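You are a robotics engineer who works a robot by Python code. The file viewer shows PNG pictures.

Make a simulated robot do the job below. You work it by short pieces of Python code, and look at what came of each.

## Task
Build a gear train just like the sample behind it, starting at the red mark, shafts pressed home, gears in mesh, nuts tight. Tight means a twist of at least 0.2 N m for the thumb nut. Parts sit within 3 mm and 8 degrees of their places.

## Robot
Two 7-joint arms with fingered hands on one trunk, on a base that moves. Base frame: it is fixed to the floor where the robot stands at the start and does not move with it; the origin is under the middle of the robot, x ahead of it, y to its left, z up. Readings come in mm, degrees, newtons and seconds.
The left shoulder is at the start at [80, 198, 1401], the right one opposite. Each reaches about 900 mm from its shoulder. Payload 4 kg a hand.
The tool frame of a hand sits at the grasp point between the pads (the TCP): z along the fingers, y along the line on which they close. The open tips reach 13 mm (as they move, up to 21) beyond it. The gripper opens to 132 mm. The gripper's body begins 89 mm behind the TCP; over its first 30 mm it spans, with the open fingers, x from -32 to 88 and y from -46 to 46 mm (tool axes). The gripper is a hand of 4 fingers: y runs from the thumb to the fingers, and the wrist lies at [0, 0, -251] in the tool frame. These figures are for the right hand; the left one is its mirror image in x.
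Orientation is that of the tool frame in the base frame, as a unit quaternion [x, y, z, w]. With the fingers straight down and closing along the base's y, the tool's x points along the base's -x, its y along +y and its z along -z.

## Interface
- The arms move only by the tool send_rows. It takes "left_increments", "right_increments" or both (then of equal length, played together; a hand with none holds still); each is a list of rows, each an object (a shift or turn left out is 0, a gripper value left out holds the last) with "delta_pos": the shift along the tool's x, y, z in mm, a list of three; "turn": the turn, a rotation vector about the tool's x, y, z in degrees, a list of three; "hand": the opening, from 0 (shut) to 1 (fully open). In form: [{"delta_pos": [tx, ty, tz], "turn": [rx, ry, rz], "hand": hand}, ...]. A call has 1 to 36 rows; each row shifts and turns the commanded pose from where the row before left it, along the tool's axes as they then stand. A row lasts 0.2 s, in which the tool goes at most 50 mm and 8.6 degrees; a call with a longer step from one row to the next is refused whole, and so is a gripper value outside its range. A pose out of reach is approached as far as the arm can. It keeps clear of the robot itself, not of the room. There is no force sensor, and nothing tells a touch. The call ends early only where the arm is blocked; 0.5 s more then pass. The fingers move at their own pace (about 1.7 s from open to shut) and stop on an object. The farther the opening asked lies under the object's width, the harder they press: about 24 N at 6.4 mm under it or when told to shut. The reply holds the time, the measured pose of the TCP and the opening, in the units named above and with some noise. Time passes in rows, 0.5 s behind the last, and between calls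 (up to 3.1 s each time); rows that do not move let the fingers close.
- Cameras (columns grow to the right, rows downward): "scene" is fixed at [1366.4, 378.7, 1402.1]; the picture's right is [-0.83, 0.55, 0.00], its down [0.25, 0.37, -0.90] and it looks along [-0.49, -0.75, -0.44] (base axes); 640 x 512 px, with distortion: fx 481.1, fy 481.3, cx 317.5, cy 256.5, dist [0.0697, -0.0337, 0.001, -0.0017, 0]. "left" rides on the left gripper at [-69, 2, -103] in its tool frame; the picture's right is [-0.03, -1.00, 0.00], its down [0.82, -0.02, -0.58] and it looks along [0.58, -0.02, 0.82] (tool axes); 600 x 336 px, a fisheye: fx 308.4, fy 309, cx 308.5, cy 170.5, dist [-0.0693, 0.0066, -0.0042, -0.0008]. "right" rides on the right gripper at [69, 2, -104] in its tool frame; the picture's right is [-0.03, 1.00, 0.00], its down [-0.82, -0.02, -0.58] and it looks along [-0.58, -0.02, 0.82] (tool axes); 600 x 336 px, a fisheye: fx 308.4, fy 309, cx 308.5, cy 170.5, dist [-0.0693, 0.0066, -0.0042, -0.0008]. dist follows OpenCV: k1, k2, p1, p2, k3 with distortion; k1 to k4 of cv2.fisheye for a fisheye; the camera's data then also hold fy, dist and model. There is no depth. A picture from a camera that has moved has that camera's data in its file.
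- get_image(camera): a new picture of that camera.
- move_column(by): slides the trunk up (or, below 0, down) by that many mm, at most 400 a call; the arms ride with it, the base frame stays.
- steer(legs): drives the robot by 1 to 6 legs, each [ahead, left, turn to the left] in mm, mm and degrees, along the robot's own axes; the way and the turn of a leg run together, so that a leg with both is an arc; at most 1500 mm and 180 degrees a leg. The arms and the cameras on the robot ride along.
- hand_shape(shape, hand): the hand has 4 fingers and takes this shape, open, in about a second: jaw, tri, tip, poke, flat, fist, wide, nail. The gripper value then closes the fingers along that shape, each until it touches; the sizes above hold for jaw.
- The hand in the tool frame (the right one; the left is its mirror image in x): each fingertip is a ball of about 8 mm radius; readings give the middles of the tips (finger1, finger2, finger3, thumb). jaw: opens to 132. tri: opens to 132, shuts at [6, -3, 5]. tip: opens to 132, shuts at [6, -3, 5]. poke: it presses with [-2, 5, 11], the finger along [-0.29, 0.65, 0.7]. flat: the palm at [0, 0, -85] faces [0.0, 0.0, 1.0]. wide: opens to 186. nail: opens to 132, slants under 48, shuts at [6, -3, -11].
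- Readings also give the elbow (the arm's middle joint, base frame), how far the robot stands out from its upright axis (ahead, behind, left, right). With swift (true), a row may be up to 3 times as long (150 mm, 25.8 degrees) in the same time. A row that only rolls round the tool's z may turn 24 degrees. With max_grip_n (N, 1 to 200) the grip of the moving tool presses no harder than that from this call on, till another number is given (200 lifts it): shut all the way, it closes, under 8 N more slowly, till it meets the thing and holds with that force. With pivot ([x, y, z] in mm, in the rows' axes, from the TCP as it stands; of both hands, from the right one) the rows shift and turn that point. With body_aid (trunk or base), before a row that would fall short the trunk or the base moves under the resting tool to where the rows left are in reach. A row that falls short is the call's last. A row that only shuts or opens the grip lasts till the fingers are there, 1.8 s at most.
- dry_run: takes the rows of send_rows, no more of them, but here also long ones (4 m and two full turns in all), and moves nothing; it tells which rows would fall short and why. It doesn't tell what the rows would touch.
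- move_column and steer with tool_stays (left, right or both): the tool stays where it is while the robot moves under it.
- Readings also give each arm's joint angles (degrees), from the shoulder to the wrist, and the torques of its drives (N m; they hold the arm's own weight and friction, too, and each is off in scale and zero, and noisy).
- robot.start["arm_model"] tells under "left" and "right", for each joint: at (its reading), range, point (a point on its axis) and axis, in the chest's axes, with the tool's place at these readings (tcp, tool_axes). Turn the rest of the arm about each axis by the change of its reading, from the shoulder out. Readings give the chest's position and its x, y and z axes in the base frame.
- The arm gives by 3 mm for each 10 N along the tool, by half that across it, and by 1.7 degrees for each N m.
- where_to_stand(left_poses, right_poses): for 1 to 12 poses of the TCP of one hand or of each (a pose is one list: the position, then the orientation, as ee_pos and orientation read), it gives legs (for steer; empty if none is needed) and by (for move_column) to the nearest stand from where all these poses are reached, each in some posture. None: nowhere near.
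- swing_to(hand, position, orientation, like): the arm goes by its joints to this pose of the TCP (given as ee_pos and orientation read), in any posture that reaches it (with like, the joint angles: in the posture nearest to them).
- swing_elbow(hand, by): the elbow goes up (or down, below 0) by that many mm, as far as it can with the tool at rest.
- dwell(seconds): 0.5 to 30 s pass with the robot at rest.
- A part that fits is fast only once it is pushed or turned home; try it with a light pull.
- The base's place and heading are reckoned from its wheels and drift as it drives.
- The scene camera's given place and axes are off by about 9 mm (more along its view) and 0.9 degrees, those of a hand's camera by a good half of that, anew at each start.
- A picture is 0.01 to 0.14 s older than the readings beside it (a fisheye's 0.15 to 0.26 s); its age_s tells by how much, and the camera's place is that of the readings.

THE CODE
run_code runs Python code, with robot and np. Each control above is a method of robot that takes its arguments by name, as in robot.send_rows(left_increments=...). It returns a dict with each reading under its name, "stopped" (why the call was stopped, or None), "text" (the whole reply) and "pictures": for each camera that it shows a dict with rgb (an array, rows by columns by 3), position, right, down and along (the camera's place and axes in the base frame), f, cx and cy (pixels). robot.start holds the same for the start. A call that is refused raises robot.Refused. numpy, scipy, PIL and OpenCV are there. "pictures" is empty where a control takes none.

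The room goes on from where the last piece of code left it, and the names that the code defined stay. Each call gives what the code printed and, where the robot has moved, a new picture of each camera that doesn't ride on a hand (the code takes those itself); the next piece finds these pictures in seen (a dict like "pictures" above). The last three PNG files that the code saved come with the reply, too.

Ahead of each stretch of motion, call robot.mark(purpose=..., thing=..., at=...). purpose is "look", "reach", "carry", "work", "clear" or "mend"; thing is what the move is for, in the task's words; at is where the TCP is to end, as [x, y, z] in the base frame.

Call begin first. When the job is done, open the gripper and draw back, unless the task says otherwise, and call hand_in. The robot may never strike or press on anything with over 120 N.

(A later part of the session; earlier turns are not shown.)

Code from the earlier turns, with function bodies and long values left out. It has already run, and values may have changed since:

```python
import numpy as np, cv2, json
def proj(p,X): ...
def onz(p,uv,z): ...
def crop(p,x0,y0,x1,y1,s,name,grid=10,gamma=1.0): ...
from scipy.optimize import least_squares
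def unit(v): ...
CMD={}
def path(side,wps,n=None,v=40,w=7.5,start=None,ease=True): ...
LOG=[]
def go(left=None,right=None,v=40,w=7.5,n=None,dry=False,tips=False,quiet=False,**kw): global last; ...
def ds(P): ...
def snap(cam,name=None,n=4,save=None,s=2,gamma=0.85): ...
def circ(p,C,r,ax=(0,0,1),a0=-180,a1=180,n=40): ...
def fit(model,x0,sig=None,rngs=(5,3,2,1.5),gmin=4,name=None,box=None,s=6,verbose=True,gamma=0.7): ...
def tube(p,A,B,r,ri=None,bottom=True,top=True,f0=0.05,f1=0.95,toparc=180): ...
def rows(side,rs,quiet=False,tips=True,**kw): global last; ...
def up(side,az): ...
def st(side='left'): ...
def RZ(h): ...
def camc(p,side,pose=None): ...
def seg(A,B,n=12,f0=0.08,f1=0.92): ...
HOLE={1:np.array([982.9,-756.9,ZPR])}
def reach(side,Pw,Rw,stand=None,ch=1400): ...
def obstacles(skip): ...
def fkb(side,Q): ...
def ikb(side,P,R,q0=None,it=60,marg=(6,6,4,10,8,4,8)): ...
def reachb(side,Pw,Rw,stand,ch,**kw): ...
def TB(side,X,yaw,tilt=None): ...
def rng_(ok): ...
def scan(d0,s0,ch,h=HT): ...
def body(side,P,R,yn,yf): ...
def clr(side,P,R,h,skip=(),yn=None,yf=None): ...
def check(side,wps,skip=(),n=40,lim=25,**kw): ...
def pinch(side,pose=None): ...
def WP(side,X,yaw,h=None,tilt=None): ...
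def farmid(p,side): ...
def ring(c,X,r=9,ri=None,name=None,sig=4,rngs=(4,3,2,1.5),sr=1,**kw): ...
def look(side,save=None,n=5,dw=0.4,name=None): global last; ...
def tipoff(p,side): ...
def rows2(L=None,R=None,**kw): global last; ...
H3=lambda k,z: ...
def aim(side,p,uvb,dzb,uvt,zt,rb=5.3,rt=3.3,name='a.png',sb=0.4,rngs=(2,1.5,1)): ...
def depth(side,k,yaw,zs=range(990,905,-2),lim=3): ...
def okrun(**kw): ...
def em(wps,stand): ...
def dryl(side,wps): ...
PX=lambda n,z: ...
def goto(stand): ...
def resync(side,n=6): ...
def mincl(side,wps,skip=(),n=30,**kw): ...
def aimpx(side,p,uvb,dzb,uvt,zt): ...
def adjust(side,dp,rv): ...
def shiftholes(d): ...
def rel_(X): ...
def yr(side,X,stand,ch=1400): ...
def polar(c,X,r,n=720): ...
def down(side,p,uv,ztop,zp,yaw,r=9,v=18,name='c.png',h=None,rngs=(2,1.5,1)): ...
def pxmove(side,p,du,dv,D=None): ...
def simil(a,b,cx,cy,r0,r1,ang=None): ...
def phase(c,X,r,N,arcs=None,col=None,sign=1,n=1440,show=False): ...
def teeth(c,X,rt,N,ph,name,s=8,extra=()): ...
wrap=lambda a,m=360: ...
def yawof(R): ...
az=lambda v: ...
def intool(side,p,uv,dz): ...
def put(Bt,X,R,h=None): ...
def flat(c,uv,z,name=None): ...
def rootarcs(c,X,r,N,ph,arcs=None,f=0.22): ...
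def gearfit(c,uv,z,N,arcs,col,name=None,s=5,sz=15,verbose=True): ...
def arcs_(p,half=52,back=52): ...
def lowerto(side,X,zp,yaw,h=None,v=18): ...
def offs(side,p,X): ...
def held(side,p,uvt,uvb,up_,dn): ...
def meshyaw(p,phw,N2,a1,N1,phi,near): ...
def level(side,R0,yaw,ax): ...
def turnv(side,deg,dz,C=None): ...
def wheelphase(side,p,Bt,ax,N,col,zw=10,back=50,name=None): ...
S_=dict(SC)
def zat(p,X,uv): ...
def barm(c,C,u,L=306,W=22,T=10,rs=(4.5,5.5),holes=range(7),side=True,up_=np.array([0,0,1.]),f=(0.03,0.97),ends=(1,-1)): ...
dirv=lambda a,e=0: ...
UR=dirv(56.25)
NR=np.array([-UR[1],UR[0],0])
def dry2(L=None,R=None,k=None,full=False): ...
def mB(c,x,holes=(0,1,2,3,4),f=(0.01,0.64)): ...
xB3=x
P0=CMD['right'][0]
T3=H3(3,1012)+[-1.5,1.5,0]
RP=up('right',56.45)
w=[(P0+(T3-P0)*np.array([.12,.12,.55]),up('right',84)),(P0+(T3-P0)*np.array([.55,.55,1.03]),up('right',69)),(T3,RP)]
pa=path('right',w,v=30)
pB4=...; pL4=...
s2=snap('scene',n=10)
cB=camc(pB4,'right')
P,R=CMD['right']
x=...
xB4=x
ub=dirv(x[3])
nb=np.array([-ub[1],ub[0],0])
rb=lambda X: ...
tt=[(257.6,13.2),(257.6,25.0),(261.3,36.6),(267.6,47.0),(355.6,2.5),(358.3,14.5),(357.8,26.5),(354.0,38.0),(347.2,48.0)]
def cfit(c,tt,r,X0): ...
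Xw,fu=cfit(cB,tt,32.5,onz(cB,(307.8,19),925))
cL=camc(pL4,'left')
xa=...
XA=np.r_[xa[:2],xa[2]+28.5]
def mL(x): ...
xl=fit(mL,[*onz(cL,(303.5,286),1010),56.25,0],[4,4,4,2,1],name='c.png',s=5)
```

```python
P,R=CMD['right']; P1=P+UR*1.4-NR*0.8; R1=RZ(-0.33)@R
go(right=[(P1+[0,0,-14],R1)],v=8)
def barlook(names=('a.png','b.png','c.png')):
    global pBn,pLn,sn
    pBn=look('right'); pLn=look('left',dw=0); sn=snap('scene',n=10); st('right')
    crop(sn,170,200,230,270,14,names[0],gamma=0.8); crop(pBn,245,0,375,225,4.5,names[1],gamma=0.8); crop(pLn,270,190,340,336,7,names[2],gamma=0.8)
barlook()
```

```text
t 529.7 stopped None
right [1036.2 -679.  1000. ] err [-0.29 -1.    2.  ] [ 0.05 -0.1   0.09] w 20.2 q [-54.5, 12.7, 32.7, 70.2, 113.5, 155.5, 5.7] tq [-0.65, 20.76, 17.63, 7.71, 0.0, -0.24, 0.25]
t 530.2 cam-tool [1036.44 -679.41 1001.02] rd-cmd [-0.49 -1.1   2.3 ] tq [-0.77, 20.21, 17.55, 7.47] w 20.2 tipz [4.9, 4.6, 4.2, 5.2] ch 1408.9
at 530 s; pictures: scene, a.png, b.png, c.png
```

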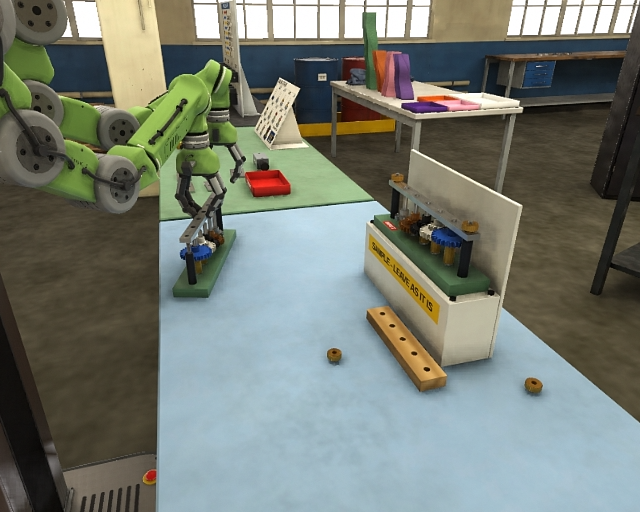

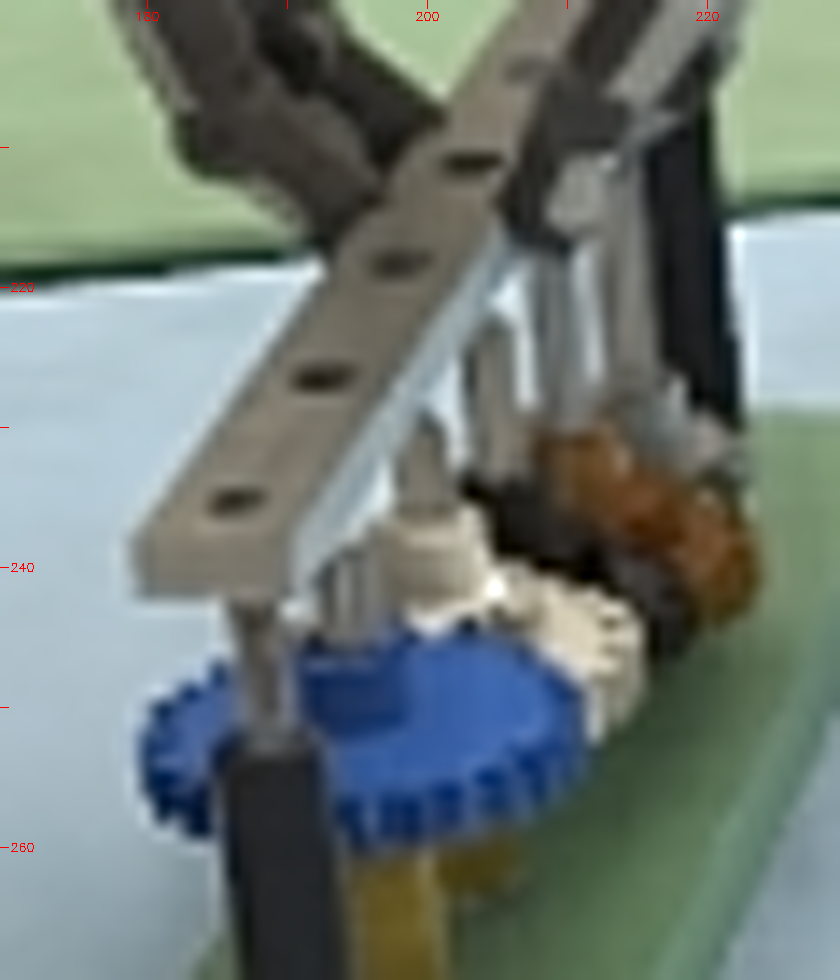

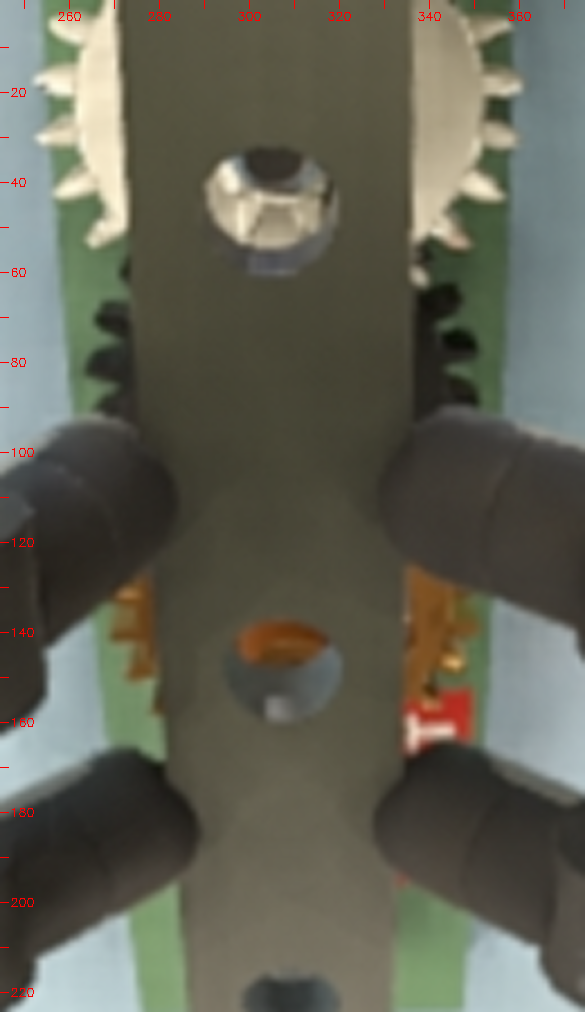

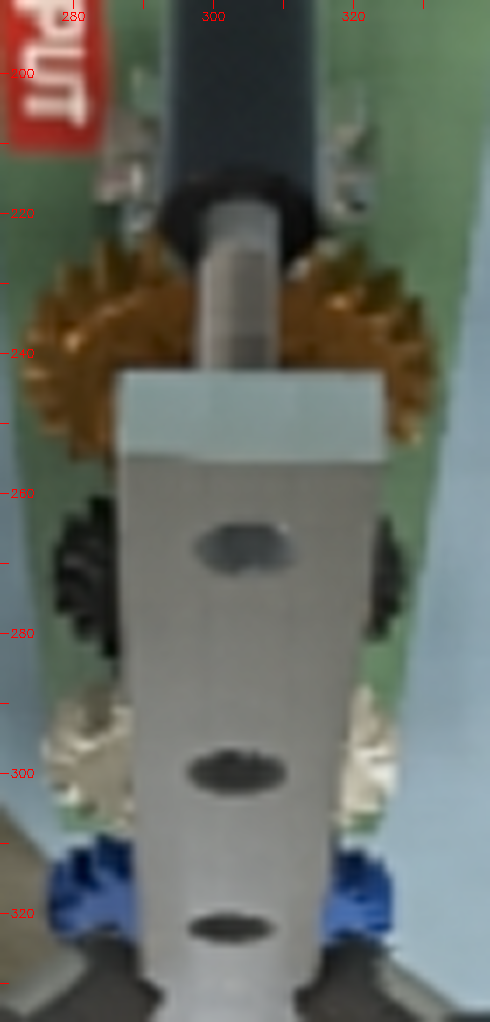

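```python
cB=camc(pBn,'right'); P,R=CMD['right']
x=fit(lambda x:mB(cB,x,f=(0.01,0.36),holes=(0,1,2,3,4)),np.r_[P+R@[0,-.6,5],55.9,xB3[4:]],[3,3,5,2,1,0.3,0.1,.3,.3],rngs=(3,2,1.5,1)); xB4=x; print('bar in tool',R.T@(x[:3]-P))
ub=dirv(x[3]); nb=np.array([-ub[1],ub[0],0])
print('shaft4',rb(onz(cB,(305.3,35.6),x[2]-27)))
tt=[(255.0,4.2),(251.7,17.2),(252.2,30.0),(256.2,42.5),(263.7,53.5),(357.8,4.8),(360.5,17.8),(359.6,30.8),(356.0,43.0),(348.8,54.0)]
Xw,fu=cfit(cB,tt,32.5,onz(cB,(306,23),925)); print('white',rb(Xw),fu)
cL=camc(pLn,'left')
xa=fit(lambda x:tube(cL,np.r_[x[:2],x[2]-72],x[:3],x[3],top=False,bottom=True)+[(cL,circ(cL,x[:3],x[3],a0=-110,a1=110))],xa,[4,4,4,1])
XA=np.r_[xa[:2],xa[2]+28.5]; print('stud tip px',proj(cL,XA))
xl=fit(mL,[*onz(cL,(304.4,268),995),56.25,0],[4,4,4,2,1]); print('hole A - stud A: along %.2f lat %.2f dz %.1f'%((xl[:3]-XA)@UR,(xl[:3]-XA)@NR,xl[2]-XA[2]))
for k,hu,su,zt in (('B',(186.3,235.3),(187.3,241.2),981),(5,(192.6,226.5),(193.9,238.7),969),(4,(197.9,218.2),(199.4,229.8),969),(3,(203.2,211.1),(204.2,222.3),969)):
    Xs=onz(S_,su,zt); q=zat(S_,Xs,hu); print(k,Xs,'cross-view offset',(q-Xs)@NR,'dz',q[2]-zt)
```

```text
fit [1036.01 -677.64  993.24   55.89    0.18  310.2    23.92    4.47    5.64] sd [0.16 0.19 0.42 0.06 0.16 0.21 0.06 0.15 0.07] rms 0.20
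bar in tool [ 0.03 -0.6   4.76]
shaft4 (44.63, -0.05, 966.2)
white (45.74, -0.17, 923.4) [ 0.03  0.05  0.    0.   -0.12  0.1  -0.1  -0.24  0.08  0.2 ]
fit [ 958.06 -795.49  951.68    8.51] sd [0.58 0.87 1.16 0.13] rms 0.31
stud tip px [303.25 251.31]
fit [ 956.54 -795.98  995.15   55.92   -0.3 ] sd [0.69 1.01 0.84 0.24 0.34] rms 0.28
hole A - stud A: along -1.25 lat 1.00 dz 15.0
B [1112.32 -562.03  981.  ] cross-view offset -0.5385544662833753 dz 13.732813295268556
5 [1087.85 -594.57  969.  ] cross-view offset 0.21386789127518202 dz 29.146076097082187
4 [1059.84 -637.36  969.  ] cross-view offset -0.485805955798662 dz 28.73823027717549
3 [1033.94 -676.19  969.  ] cross-view offset 0.371293615669498 dz 28.516435128423723
at 530 s; pictures: none, as the robot has not moved
```

```python
P,R=CMD['right']; P1=P+UR*0.3-NR*0.25; R1=RZ(0.25)@R
go(right=[(P1+[0,0,-2.5],R1),(P1+[0,0,-9.5],R1)],v=4)
barlook()
cB=camc(pBn,'right'); P,R=CMD['right']
x=fit(lambda x:mB(cB,x,f=(0.01,0.36),holes=(0,1,2,3,4)),np.r_[P+R@[0,-.6,5],56.1,xB3[4:]],[3,3,5,2,1,0.3,0.1,.3,.3],rngs=(3,2,1.5,1)); xB4=x; print('bar in tool',R.T@(x[:3]-P))
```

```text
t 531.2 stopped None
right [1037.  -679.8  990.7] err [ 0.13 -1.91  2.2 ] [ 0.05 -0.1  -0.06] w 20.2 q [-54.6, 13.4, 30.0, 71.4, 115.7, 153.0, 7.9] tq [-0.86, 20.84, 17.53, 7.84, 0.0, -0.26, 0.28]
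t 531.7 cam-tool [1038.4  -680.71  991.01] rd-cmd [ 0.63 -1.61  2.2 ] tq [-0.74, 20.57, 17.28, 7.42] w 20.2 tipz [4.9, 4.6, 4.2, 5.2] ch 1408.9
fit [1036.44 -677.59  983.69   56.1     0.16  310.2    23.92    4.47    5.6 ] sd [0.18 0.24 0.48 0.06 0.17 0.21 0.06 0.15 0.07] rms 0.20
bar in tool [ 0.02 -0.52  4.81]
at 532 s; pictures: scene, a.png, b.png, c.png
```

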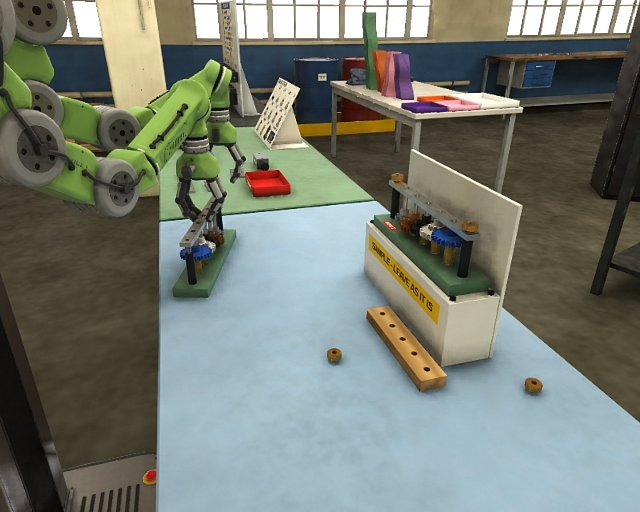

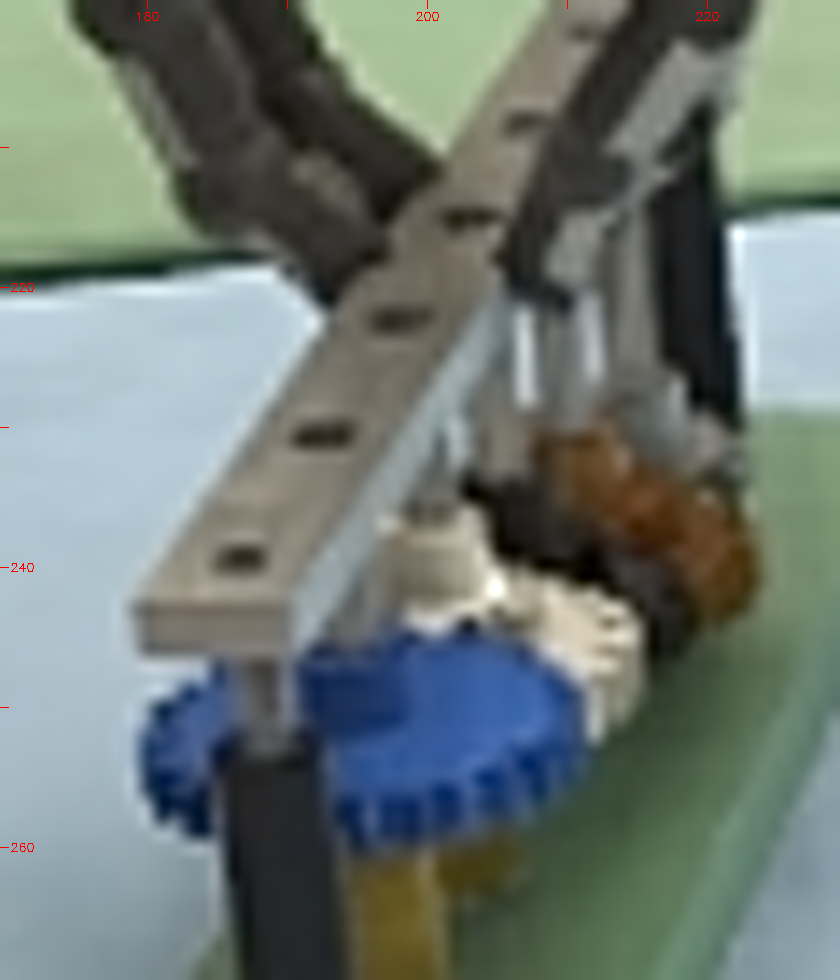

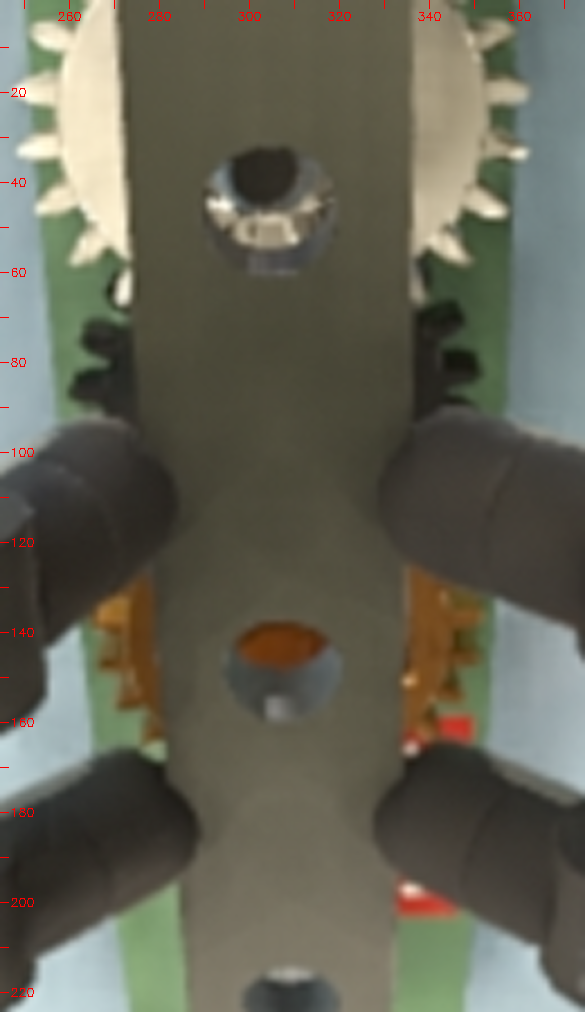

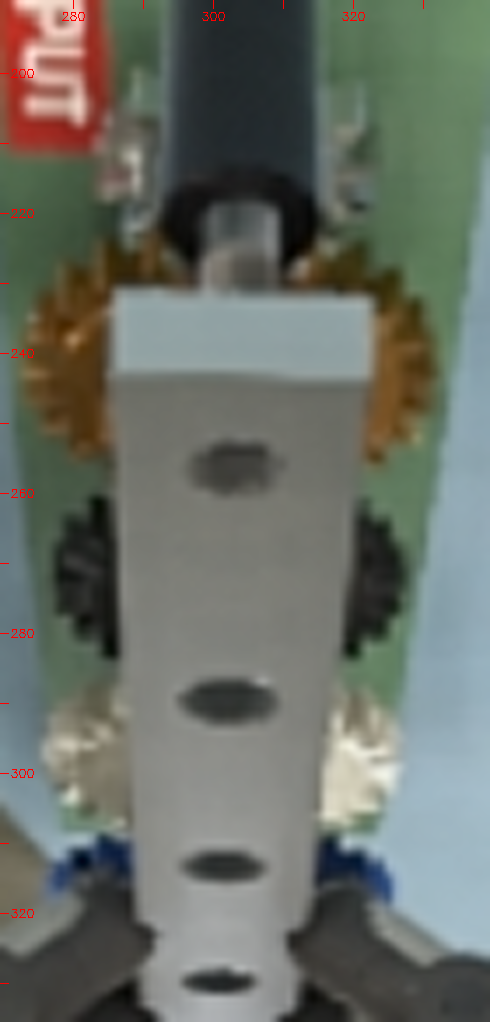

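```python
P,R=CMD['right']; P1=P+NR*0.4
go(right=[(P1+[0,0,-5],R),(P1+[0,0,-22],R)],v=4.5)
barlook()
cB=camc(pBn,'right'); P,R=CMD['right']
x=fit(lambda x:mB(cB,x,f=(0.01,0.36),holes=(0,1,2,3,4)),np.r_[P+R@[0,-.6,5],56.1,xB3[4:]],[3,3,5,2,1,0.3,0.1,.3,.3],rngs=(3,2,1.5,1)); xB4=x; print('bar in tool',R.T@(x[:3]-P))
cL=camc(pLn,'left')
xl=fit(mL,xl+[0,0,-31.5,0,0],[4,4,4,2,1],rngs=(4,3,2,1.5)); print('hole A - stud A: along %.2f lat %.2f dz %.1f'%((xl[:3]-XA)@UR,(xl[:3]-XA)@NR,xl[2]-XA[2]))
```

```text
t 533.3 stopped None
right [1036.8 -677.8  968. ] err [ 0.27 -0.14  1.5 ] [ 0.05 -0.1  -0.16] w 20.2 q [-54.5, 14.4, 24.7, 73.2, 120.8, 146.8, 12.9] tq [-0.66, 19.84, 15.8, 7.19, 0.0, -0.33, 0.28]
t 533.8 cam-tool [1035.26 -678.26  968.98] rd-cmd [ 0.37 -0.14  1.5 ] tq [-0.87, 18.57, 16.01, 6.72] w 20.2 tipz [4.9, 4.6, 4.2, 5.2] ch 1408.9
fit [1035.8  -677.95  962.4    56.1     0.62  310.2    23.91    4.47    5.13] sd [0.16 0.2  0.56 0.06 0.23 0.21 0.06 0.18 0.08] rms 0.30
bar in tool [-0.65 -0.45  4.1 ]
fit [ 956.41 -796.52  964.49   55.88    0.25] sd [0.66 0.99 1.03 0.24 0.45] rms 0.31
hole A - stud A: along -1.77 lat 0.81 dz -15.7
at 534 s; pictures: scene, a.png, b.png, c.png
```

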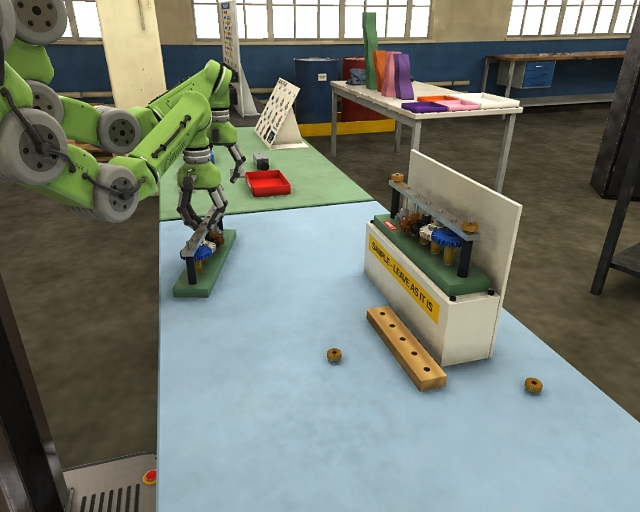

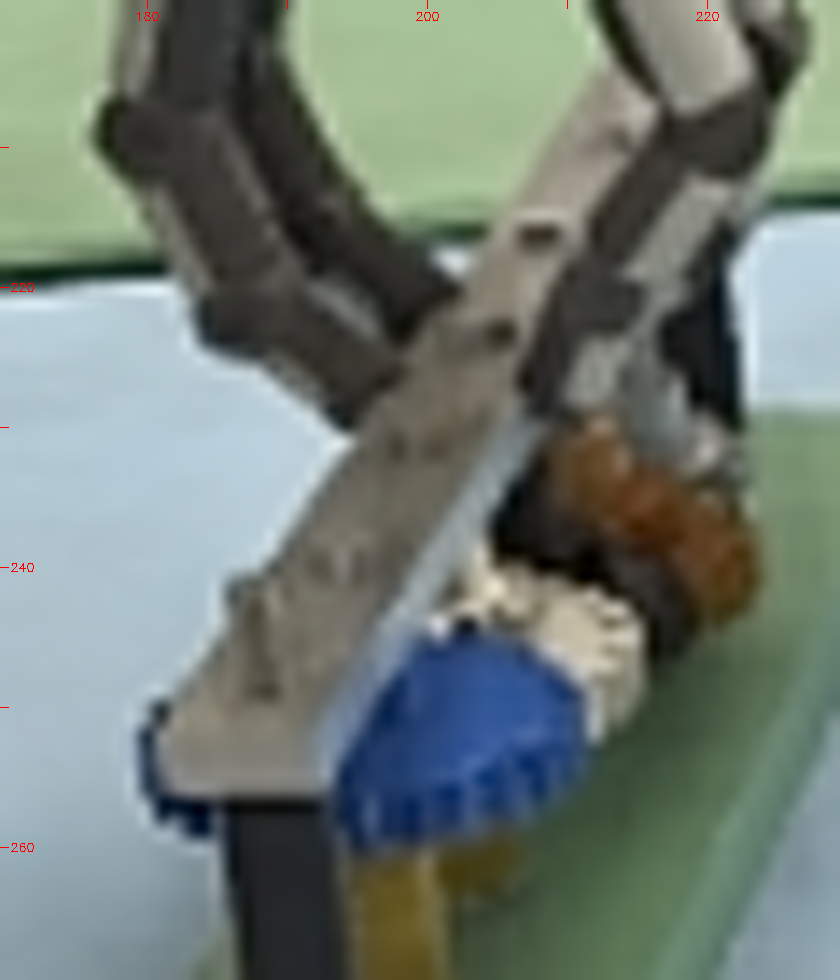

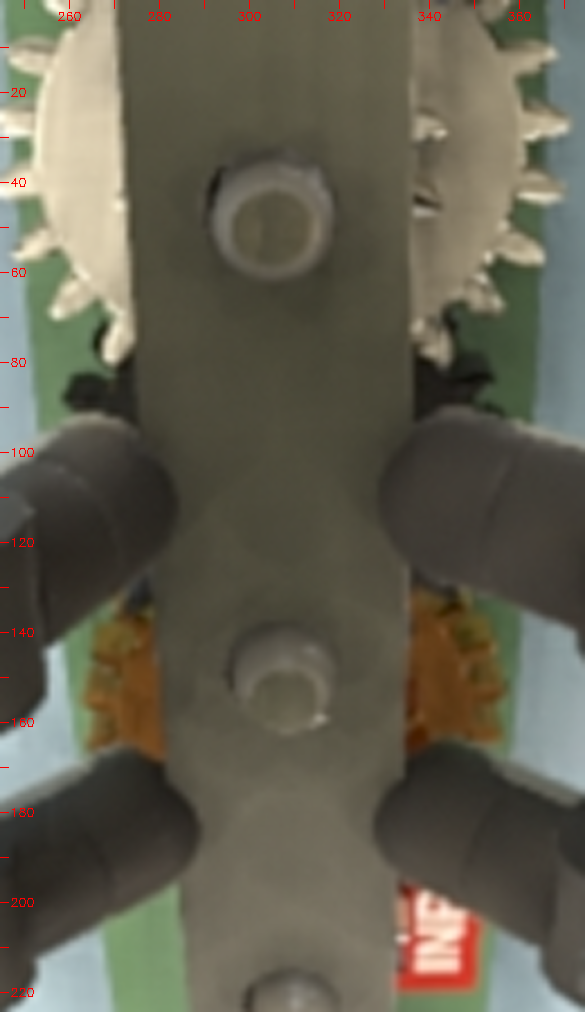

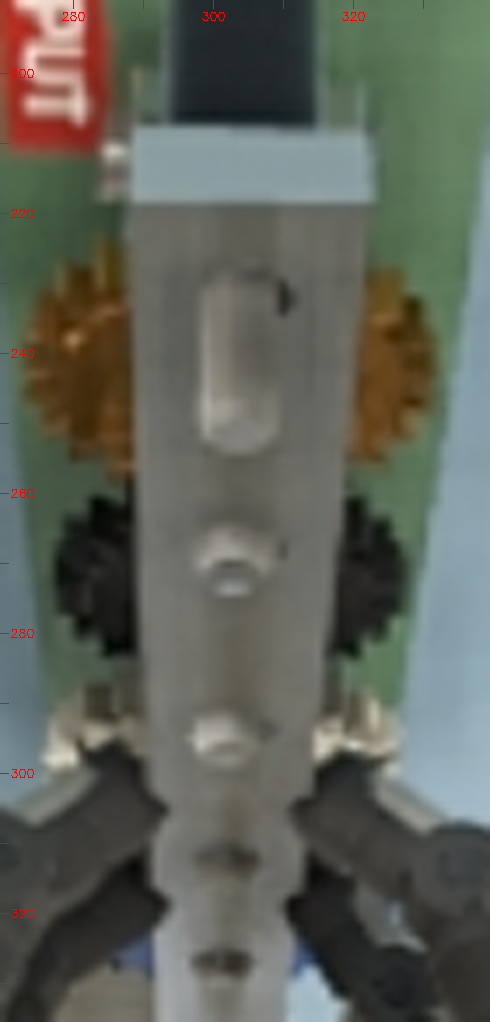

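```python
rows('right',[([0,0,-2],None),([0,0,-1.5],None)],quiet=True)
barlook()
cB=camc(pBn,'right'); P,R=CMD['right']
x=fit(lambda x:mB(cB,x,f=(0.01,0.36),holes=(0,)),np.r_[P+R@[0,-.6,4.5],56.1,xB3[4:]],[3,3,5,2,0.3,0.3,0.1,.3,.3],rngs=(3,2,1.5,1)); print('bar in tool',R.T@(x[:3]-P))
cL=camc(pLn,'left')
xl=fit(lambda x:mL(x)[:4],xl+[0,0,-3,0,0],[.5,.5,4,2,.1],rngs=(3,2,1.5)); print('hole A - stud A: along %.2f lat %.2f dz %.1f'%((xl[:3]-XA)@UR,(xl[:3]-XA)@NR,xl[2]-XA[2]))
for side in ('left','right'):
    prev=None
    for r in LOG:
        if side+'_fingertips' not in r: continue
        T=np.array(r[side+'_fingertips']); key=tuple(T.ravel())
        if key!=prev:
            a,b=T[0,1]-T[3,1],T[1,1]-T[2,1]
            if abs(a-b)>2.0 or r[side+'_width']<12: print(side,r['t'],r[side+'_shape'],'w',r[side+'_width'],'near %.1f far %.1f'%(a,b),'x',T[:,0],'z',T[:,2])
        prev=key
```

```text
t 534.8 cam-tool [1035.15 -678.63  968.66] rd-cmd [ 0.27 -0.54  4.7 ] tq [-1.12, 16.37, 13.34, 5.23] w 20.4 tipz [4.9, 4.6, 4.2, 5.2] ch 1409.9
fit [1035.92 -677.39  958.08   56.19    0.24  310.2    23.93    4.48    5.64] sd [0.67 0.94 0.68 0.11 0.2  0.21 0.07 0.19 0.21] rms 0.21
bar in tool [-0.11 -0.67  4.92]
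fit [ 956.4  -796.43  963.65   55.82    0.25] sd [0.22 0.29 0.37 0.23 0.07] rms 0.20
hole A - stud A: along -1.70 lat 0.86 dz -16.5
left 10.8 tri w 10.7 near 26.5 far 25.1 x [-18.4  17.9  18.1 -18.1] z [4.9 4.9 4.6 5.8]
left 13.3 tri w 11.1 near 25.8 far 26.5 x [-18.4  17.9  17.8 -17.8] z [4.9 4.9 4.6 4.7]
left 32.7 tri w 44.8 near 66.0 far 63.1 x [-18.3  17.8  18.1 -17.6] z [4.  5.1 5.2 5. ]
left 34.2 tri w 32.8 near 55.3 far 44.6 x [-18.1  17.7  18.1 -17.2] z [7.  5.6 4.4 5. ]
left 35.5 tri w 33.1 near 54.6 far 49.9 x [-17.7  18.5  17.6 -18.7] z [7.2 4.8 5.3 5. ]
left 59.0 tri w 7.2 near 22.9 far 21.4 x [-18.2  18.   18.3 -18. ] z [4.5 5.7 5.4 4.7]
left 256.8 tri w 0.0 near 11.8 far 28.4 x [-18.2  17.7  18.3 -18.5] z [5.1 5.1 4.9 5.5]
left 258.7 tri w 0.0 near 11.8 far 28.1 x [-18.2  17.7  18.2 -18.5] z [5.1 5.1 6.  5.5]
left 266.6 tri w 0.0 near 11.8 far 27.9 x [-18.2  18.3  17.8 -18.5] z [5.1 6.2 5.3 5.5]
left 340.0 tri w 2.0 near 11.9 far 29.2 x [-17.2  18.4  18.  -17.2] z [6.3 4.7 4.9 5. ]
left 341.3 tri w 2.0 near 11.9 far 28.2 x [-17.2  18.4  18.2 -17.2] z [6.3 4.7 4.1 5. ]
left 350.8 tri w 1.7 near 11.9 far 28.6 x [-17.2  18.3  18.  -17.2] z [6.3 5.  4.7 5. ]
left 363.5 tri w 4.1 near 11.6 far 30.7 x [-18.6  18.5  18.3 -18.3] z [5.4 4.5 4.8 3.4]
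left 364.7 tri w 3.6 near 11.6 far 28.7 x [-18.6  18.   18.3 -18.3] z [5.4 4.3 4.8 3.4]
left 369.6 tri w 0.0 near 13.1 far 11.7 x [-17.7  18.2  18.2 -17.7] z [6.5 5.  4.8 5.5]
left 400.9 tri w 5.1 near 11.5 far 36.2 x [-18.3  17.4  18.1 -17.7] z [4.1 5.7 5.8 3.8]
left 412.7 tri w 5.0 near 11.5 far 36.0 x [-18.3  17.4  17.9 -17.7] z [4.1 5.7 6.8 3.8]
left 414.3 tri w 4.7 near 11.5 far 36.7 x [-18.3  17.4  17.7 -17.7] z [4.1 5.7 5.5 3.8]
left 426.1 tri w 5.1 near 11.1 far 31.4 x [-17.6  18.3  18.4 -17.5] z [3.7 5.2 6.3 3.9]
left 427.4 tri w 5.0 near 11.1 far 31.3 x [-17.6  17.6  18.4 -17.5] z [3.7 4.2 6.3 3.9]
left 432.8 tri w 4.4 near 11.1 far 26.6 x [-17.6  17.9  18.6 -17.5] z [3.7 3.9 4.9 3.9]
left 450.6 tri w 3.1 near 11.3 far 31.9 x [-17.4  18.   17.7 -19.4] z [5.2 4.1 5.1 5. ]
left 452.0 tri w 3.9 near 11.7 far 31.8 x [-17.4  17.8  18.2 -18.2] z [5.2 4.5 3.9 4.7]
left 456.6 tri w 3.9 near 11.7 far 27.6 x [-17.4  18.3  18.4 -18.2] z [5.2 4.1 3.9 4.7]
left 460.2 tri w 3.9 near 11.7 far 27.5 x [-17.4  18.   18.4 -18.2] z [5.2 4.3 3.9 4.7]
left 473.0 tri w 4.3 near 10.3 far 28.1 x [-17.8  17.7  18.6 -17.8] z [3.8 4.9 5.8 4.1]
left 483.1 tri w 4.2 near 10.3 far 27.3 x [-17.8  17.7  17.7 -17.8] z [3.8 4.9 5.2 4.1]
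left 499.7 tri w 3.4 near 11.1 far 28.3 x [-17.5  17.9  17.8 -18.6] z [4.  5.  4.4 4.1]
right 127.9 tip w 6.9 near 13.6 far 21.4 x [ 18.7 -17.7 -18.6  17.6] z [3.2 4.9 5.4 2.1]
right 145.0 tip w 6.3 near 11.0 far 20.4 x [ 18.2 -17.7 -17.5  17.5] z [2.  5.1 3.4 2.6]
right 153.5 tip w 6.3 near 11.0 far 20.9 x [ 18.2 -17.7 -17.9  17.5] z [2.  5.1 5.8 2.6]
right 154.9 tip w 6.2 near 11.0 far 20.8 x [ 18.2 -18.  -17.9  17.5] z [2.  5.5 5.8 2.6]
right 155.9 tip w 4.8 near 15.3 far 23.8 x [ 18.2 -17.7 -17.6  19. ] z [3.1 4.5 5.4 3.5]
right 164.9 tip w 4.4 near 19.6 far 23.1 x [ 18.2 -18.  -17.9  17.9] z [5.  5.8 6.1 5. ]
right 165.9 tip w 1.3 near 13.5 far 21.2 x [ 18.7 -18.3 -18.4  17.4] z [5.4 4.9 5.6 4.6]
right 176.1 tip w 1.2 near 10.9 far 20.7 x [ 18.1 -18.3 -18.4  17.5] z [3.7 4.9 5.8 4.8]
right 178.1 tip w 0.8 near 10.9 far 19.6 x [ 18.1 -18.3 -17.6  17.5] z [3.7 4.9 5.3 4.8]
right 179.1 tip w 1.9 near 13.1 far 21.9 x [ 18.2 -18.5 -18.7  17.6] z [3.7 6.1 6.  4.7]
right 187.0 tip w 2.6 near 13.2 far 20.8 x [ 18.4 -17.8 -17.4  18.3] z [4.9 5.1 4.8 3.6]
right 196.9 tip w 2.2 near 10.1 far 18.9 x [ 18.1 -18.  -17.9  18. ] z [4.5 5.5 5.  3.7]
right 198.1 tip w 2.5 near 10.1 far 18.7 x [ 18.1 -18.7 -17.8  18. ] z [4.5 4.3 4.  3.7]
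right 198.9 tip w 2.0 near 10.1 far 19.3 x [ 18.1 -17.4 -17.8  18. ] z [4.5 4.9 4.  3.7]
right 199.9 tip w 1.2 near 12.5 far 21.9 x [ 17.8 -18.3 -17.7  17.9] z [3.8 6.4 5.1 4.7]
right 208.2 tip w 1.3 near 11.6 far 21.6 x [ 17.8 -18.2 -17.9  18.5] z [5.1 4.6 5.7 4.1]
right 219.1 tip w 1.8 near 9.8 far 19.0 x [ 17.9 -17.2 -18.3  17.9] z [4.1 4.  5.2 3.6]
right 220.3 tip w 2.6 near 9.8 far 18.6 x [ 17.9 -17.8 -18.   17.9] z [4.1 4.1 3.7 3.6]
right 221.0 tip w 2.0 near 9.8 far 19.2 x [ 17.9 -17.8 -17.9  17.9] z [4.1 4.1 5.3 3.6]
right 222.1 tip w 1.6 near 12.7 far 22.2 x [ 18.8 -17.9 -18.4  17.2] z [4.9 5.3 5.7 4.7]
right 230.4 tip w 1.9 near 11.7 far 23.1 x [ 17.7 -18.  -17.9  18.2] z [4.5 6.  5.  4. ]
right 231.4 tip w 1.9 near 11.6 far 23.1 x [ 18.1 -18.  -17.9  18.2] z [3.8 6.  5.  4. ]
right 240.8 tip w 2.8 near 9.4 far 20.0 x [ 18.  -18.6 -18.4  17.6] z [4.2 4.7 5.3 4.1]
right 242.1 tip w 3.3 near 9.4 far 18.7 x [ 18.  -18.1 -17.6  17.6] z [4.2 4.6 4.1 4.1]
right 242.8 tip w 2.8 near 9.4 far 20.9 x [ 18.  -18.1 -17.6  17.6] z [4.2 4.7 4.1 4.1]
right 243.8 tip w 1.5 near 11.4 far 22.6 x [ 18.8 -18.1 -18.7  17.2] z [4.4 6.3 5.4 4.9]
right 245.7 tip w 19.8 near 33.3 far 35.5 x [ 18.1 -18.2 -17.9  17.7] z [5.  5.6 5.5 5.1]
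right 256.8 tip w 5.3 near 12.6 far 29.5 x [ 18.  -17.7 -17.6  17.7] z [3.8 4.1 5.5 4.1]
right 273.7 tip w 5.3 near 11.7 far 29.5 x [ 18.  -17.7 -17.6  18.3] z [3.8 4.1 5.5 3.8]
right 274.2 tip w 5.3 near 12.9 far 29.5 x [ 18.  -17.7 -17.6  17.9] z [3.8 4.1 5.5 3.3]
right 276.0 tip w 5.4 near 12.9 far 28.1 x [ 18.  -17.7 -18.4  17.9] z [3.8 4.1 4.7 3.3]
right 290.2 tip w 4.6 near 13.7 far 28.9 x [ 17.8 -17.9 -17.5  17.8] z [3.6 4.6 4.2 4. ]
right 291.4 tip w 4.2 near 13.7 far 28.8 x [ 17.8 -17.9 -17.5  17.8] z [3.6 4.6 4.8 4. ]
right 297.4 tip w 4.3 near 13.7 far 28.5 x [ 17.8 -17.9 -17.6  17.8] z [3.6 4.6 5.6 4. ]
right 313.5 tip w 0.4 near 10.8 far 28.9 x [ 18.  -18.8 -18.1  18.8] z [4.9 4.9 5.2 5.1]
right 317.7 tip w 0.1 near 10.8 far 27.4 x [ 18.  -18.8 -18.7  18.8] z [4.9 4.9 4.5 5.1]
right 327.8 tip w 0.0 near 10.8 far 28.4 x [ 18.  -18.8 -18.2  18.8] z [4.9 4.9 4.8 5.1]
right 375.4 tip w 3.8 near 10.1 far 35.2 x [ 17.2 -18.  -18.3  17.5] z [4.3 5.4 5.5 4.9]
right 376.6 tip w 3.3 near 10.1 far 36.9 x [ 17.2 -18.  -17.3  17.5] z [4.3 5.4 6.3 4.9]
right 388.5 tip w 3.7 near 10.1 far 35.8 x [ 17.2 -17.8 -17.3  17.5] z [4.3 4.7 6.3 4.9]
at 535 s; pictures: scene, a.png, b.png, c.png
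```

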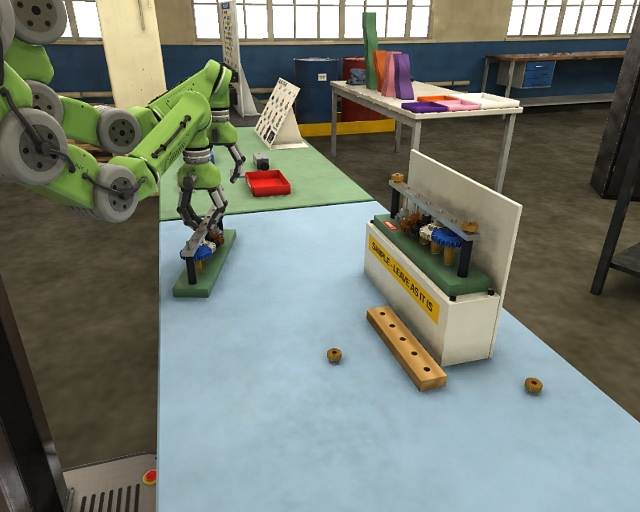

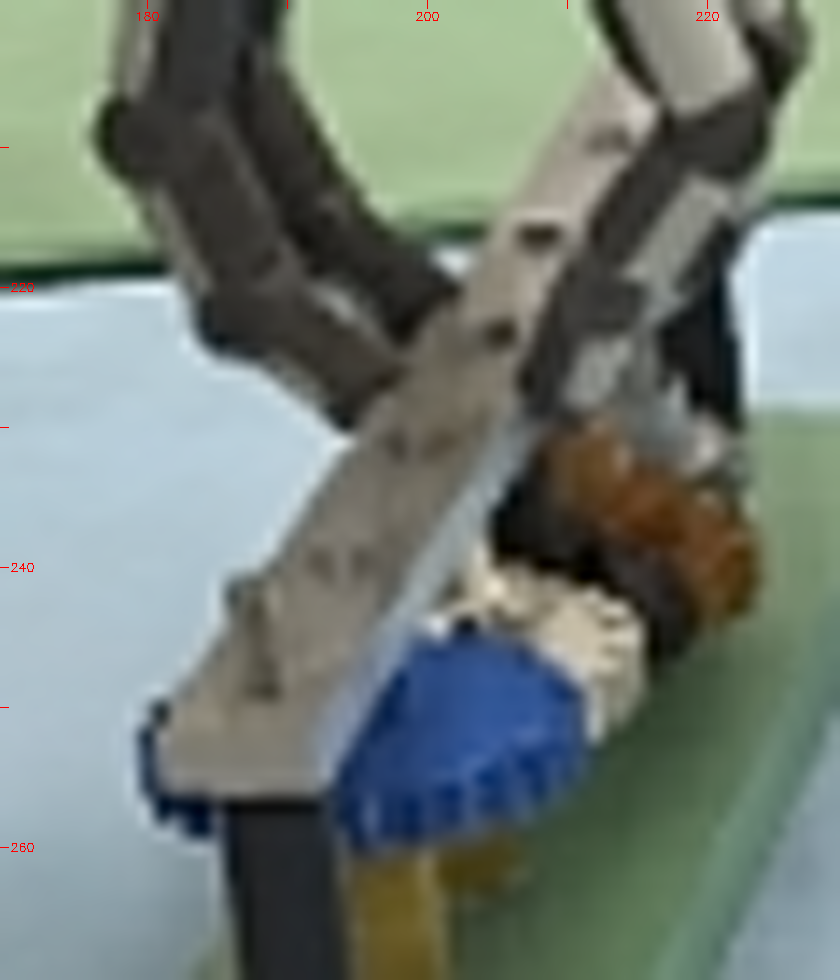

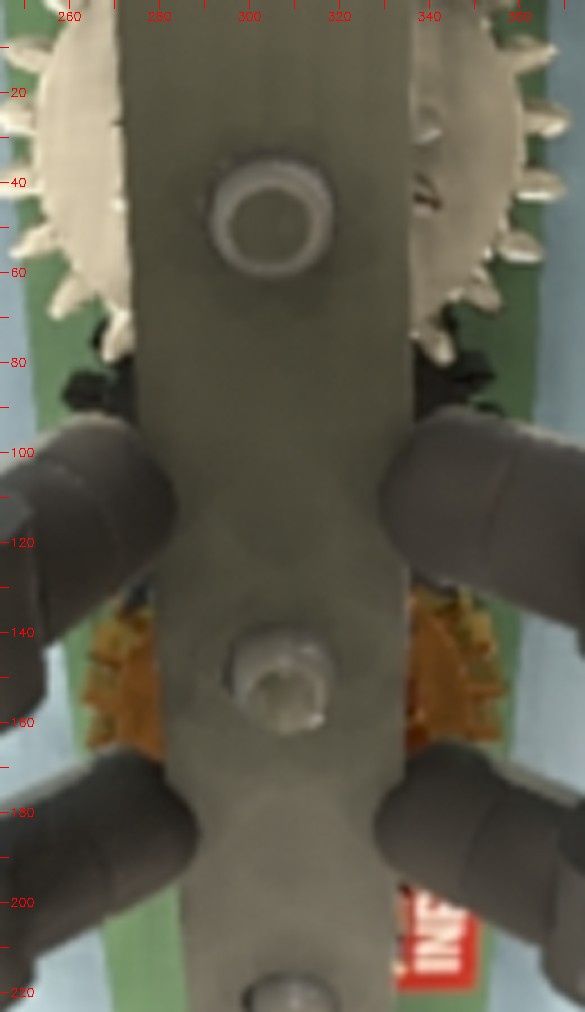

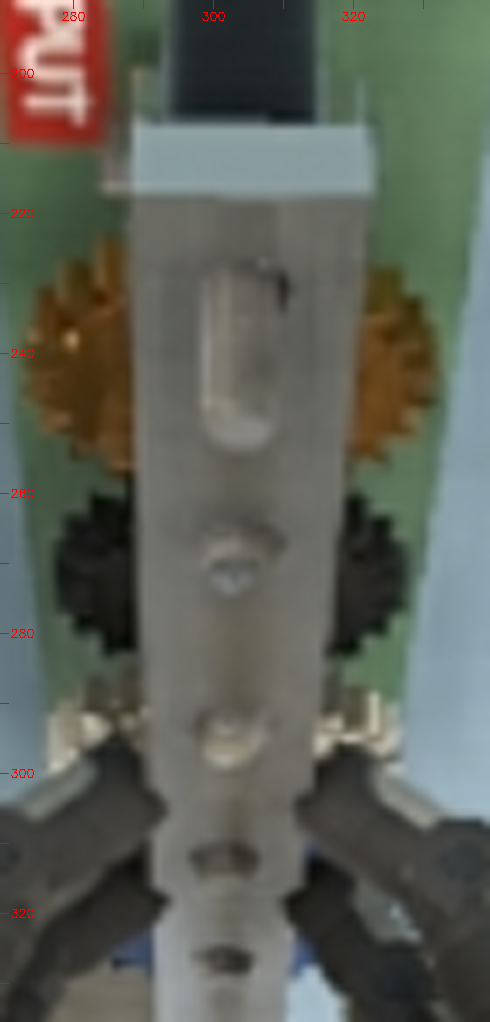

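```python
robot.mark(purpose='clear',thing='bar',at=(CMD['right'][0]+[0,0,45]).round(0).tolist())
rows('right',[([0,0,3],0.28),(None,None),(None,None),([0,0,5],None),([0,0,14],None),([0,0,16],None),([0,0,7],None)],tips=False)
pB5=look('right','r.png'); pL5=look('left','l.png',dw=0); s3=snap('scene',n=10); S_['rgb']=s3['rgb']; S_.pop('fl',None)
def nutm(c,C,r,t=10,ri=4.2):
    C=np.array(C); o=[(c,circ(c,C,r,a0=95,a1=265,n=20)),(c,circ(c,C-[0,0,t],r,a0=-80,a1=80,n=20)),(c,circ(c,C,r,a0=-70,a1=70,n=14))]
    return o+([(c,circ(c,C,ri,n=16))] if ri else [])
NUT={}
for k,uv,nm in ((1,(334.3,352.3),'a.png'),(2,(533.6,382.3),'b.png')):
    X=onz(S_,uv,876); x=fit(lambda x:nutm(S_,[x[0],x[1],876],x[2],x[3],x[4]),[*X[:2],13,10,4.2],[4,4,2,3,1],rngs=(2,1.5,1),name=nm,s=14); NUT[k]=np.r_[x[:2],876]; print(k,ds(x))
print(sorted({tuple(np.r_[ds(r['robot x, y, heading'][:2]),r['robot x, y, heading'][2]].round(-1)) for r in LOG if 'robot x, y, heading' in r}))
```

```text
t 536.6 stopped None
right [1037.8 -679.2 1010. ] err [ 1.27 -1.54  2.  ] [ 0.05 -0.1  -0.06] w 38.1 q [-54.6, 11.8, 35.6, 69.2, 111.0, 158.3, 3.2] tq [-1.03, 19.81, 16.32, 6.64, -0.07, -0.1, 0.26]
fit [ 981.97 -192.44   12.7     9.35    4.05] sd [0.36 0.42 0.35 0.81 0.36] rms 0.27
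1 [299.02 779.53]
fit [748.44  41.7   12.65   9.58   4.08] sd [0.37 0.28 0.29 0.63 0.33] rms 0.22
2 [588.22 939.9 ]
[(np.float64(-480.0), np.float64(810.0), np.float64(160.0)), (np.float64(-280.0), np.float64(450.0), np.float64(160.0)), (np.float64(-250.0), np.float64(520.0), np.float64(160.0)), (np.float64(-240.0), np.float64(520.0), np.float64(160.0)), (np.float64(-150.0), np.float64(1860.0), np.float64(-110.0)), (np.float64(-80.0), np.float64(490.0), np.float64(160.0)), (np.float64(-70.0), np.float64(350.0), np.float64(160.0)), (np.float64(470.0), np.float64(1920.0), np.float64(-80.0)), (np.float64(1300.0), np.float64(690.0), np.float64(0.0))]
at 537 s; pictures: scene, l.png, a.png, b.png
```

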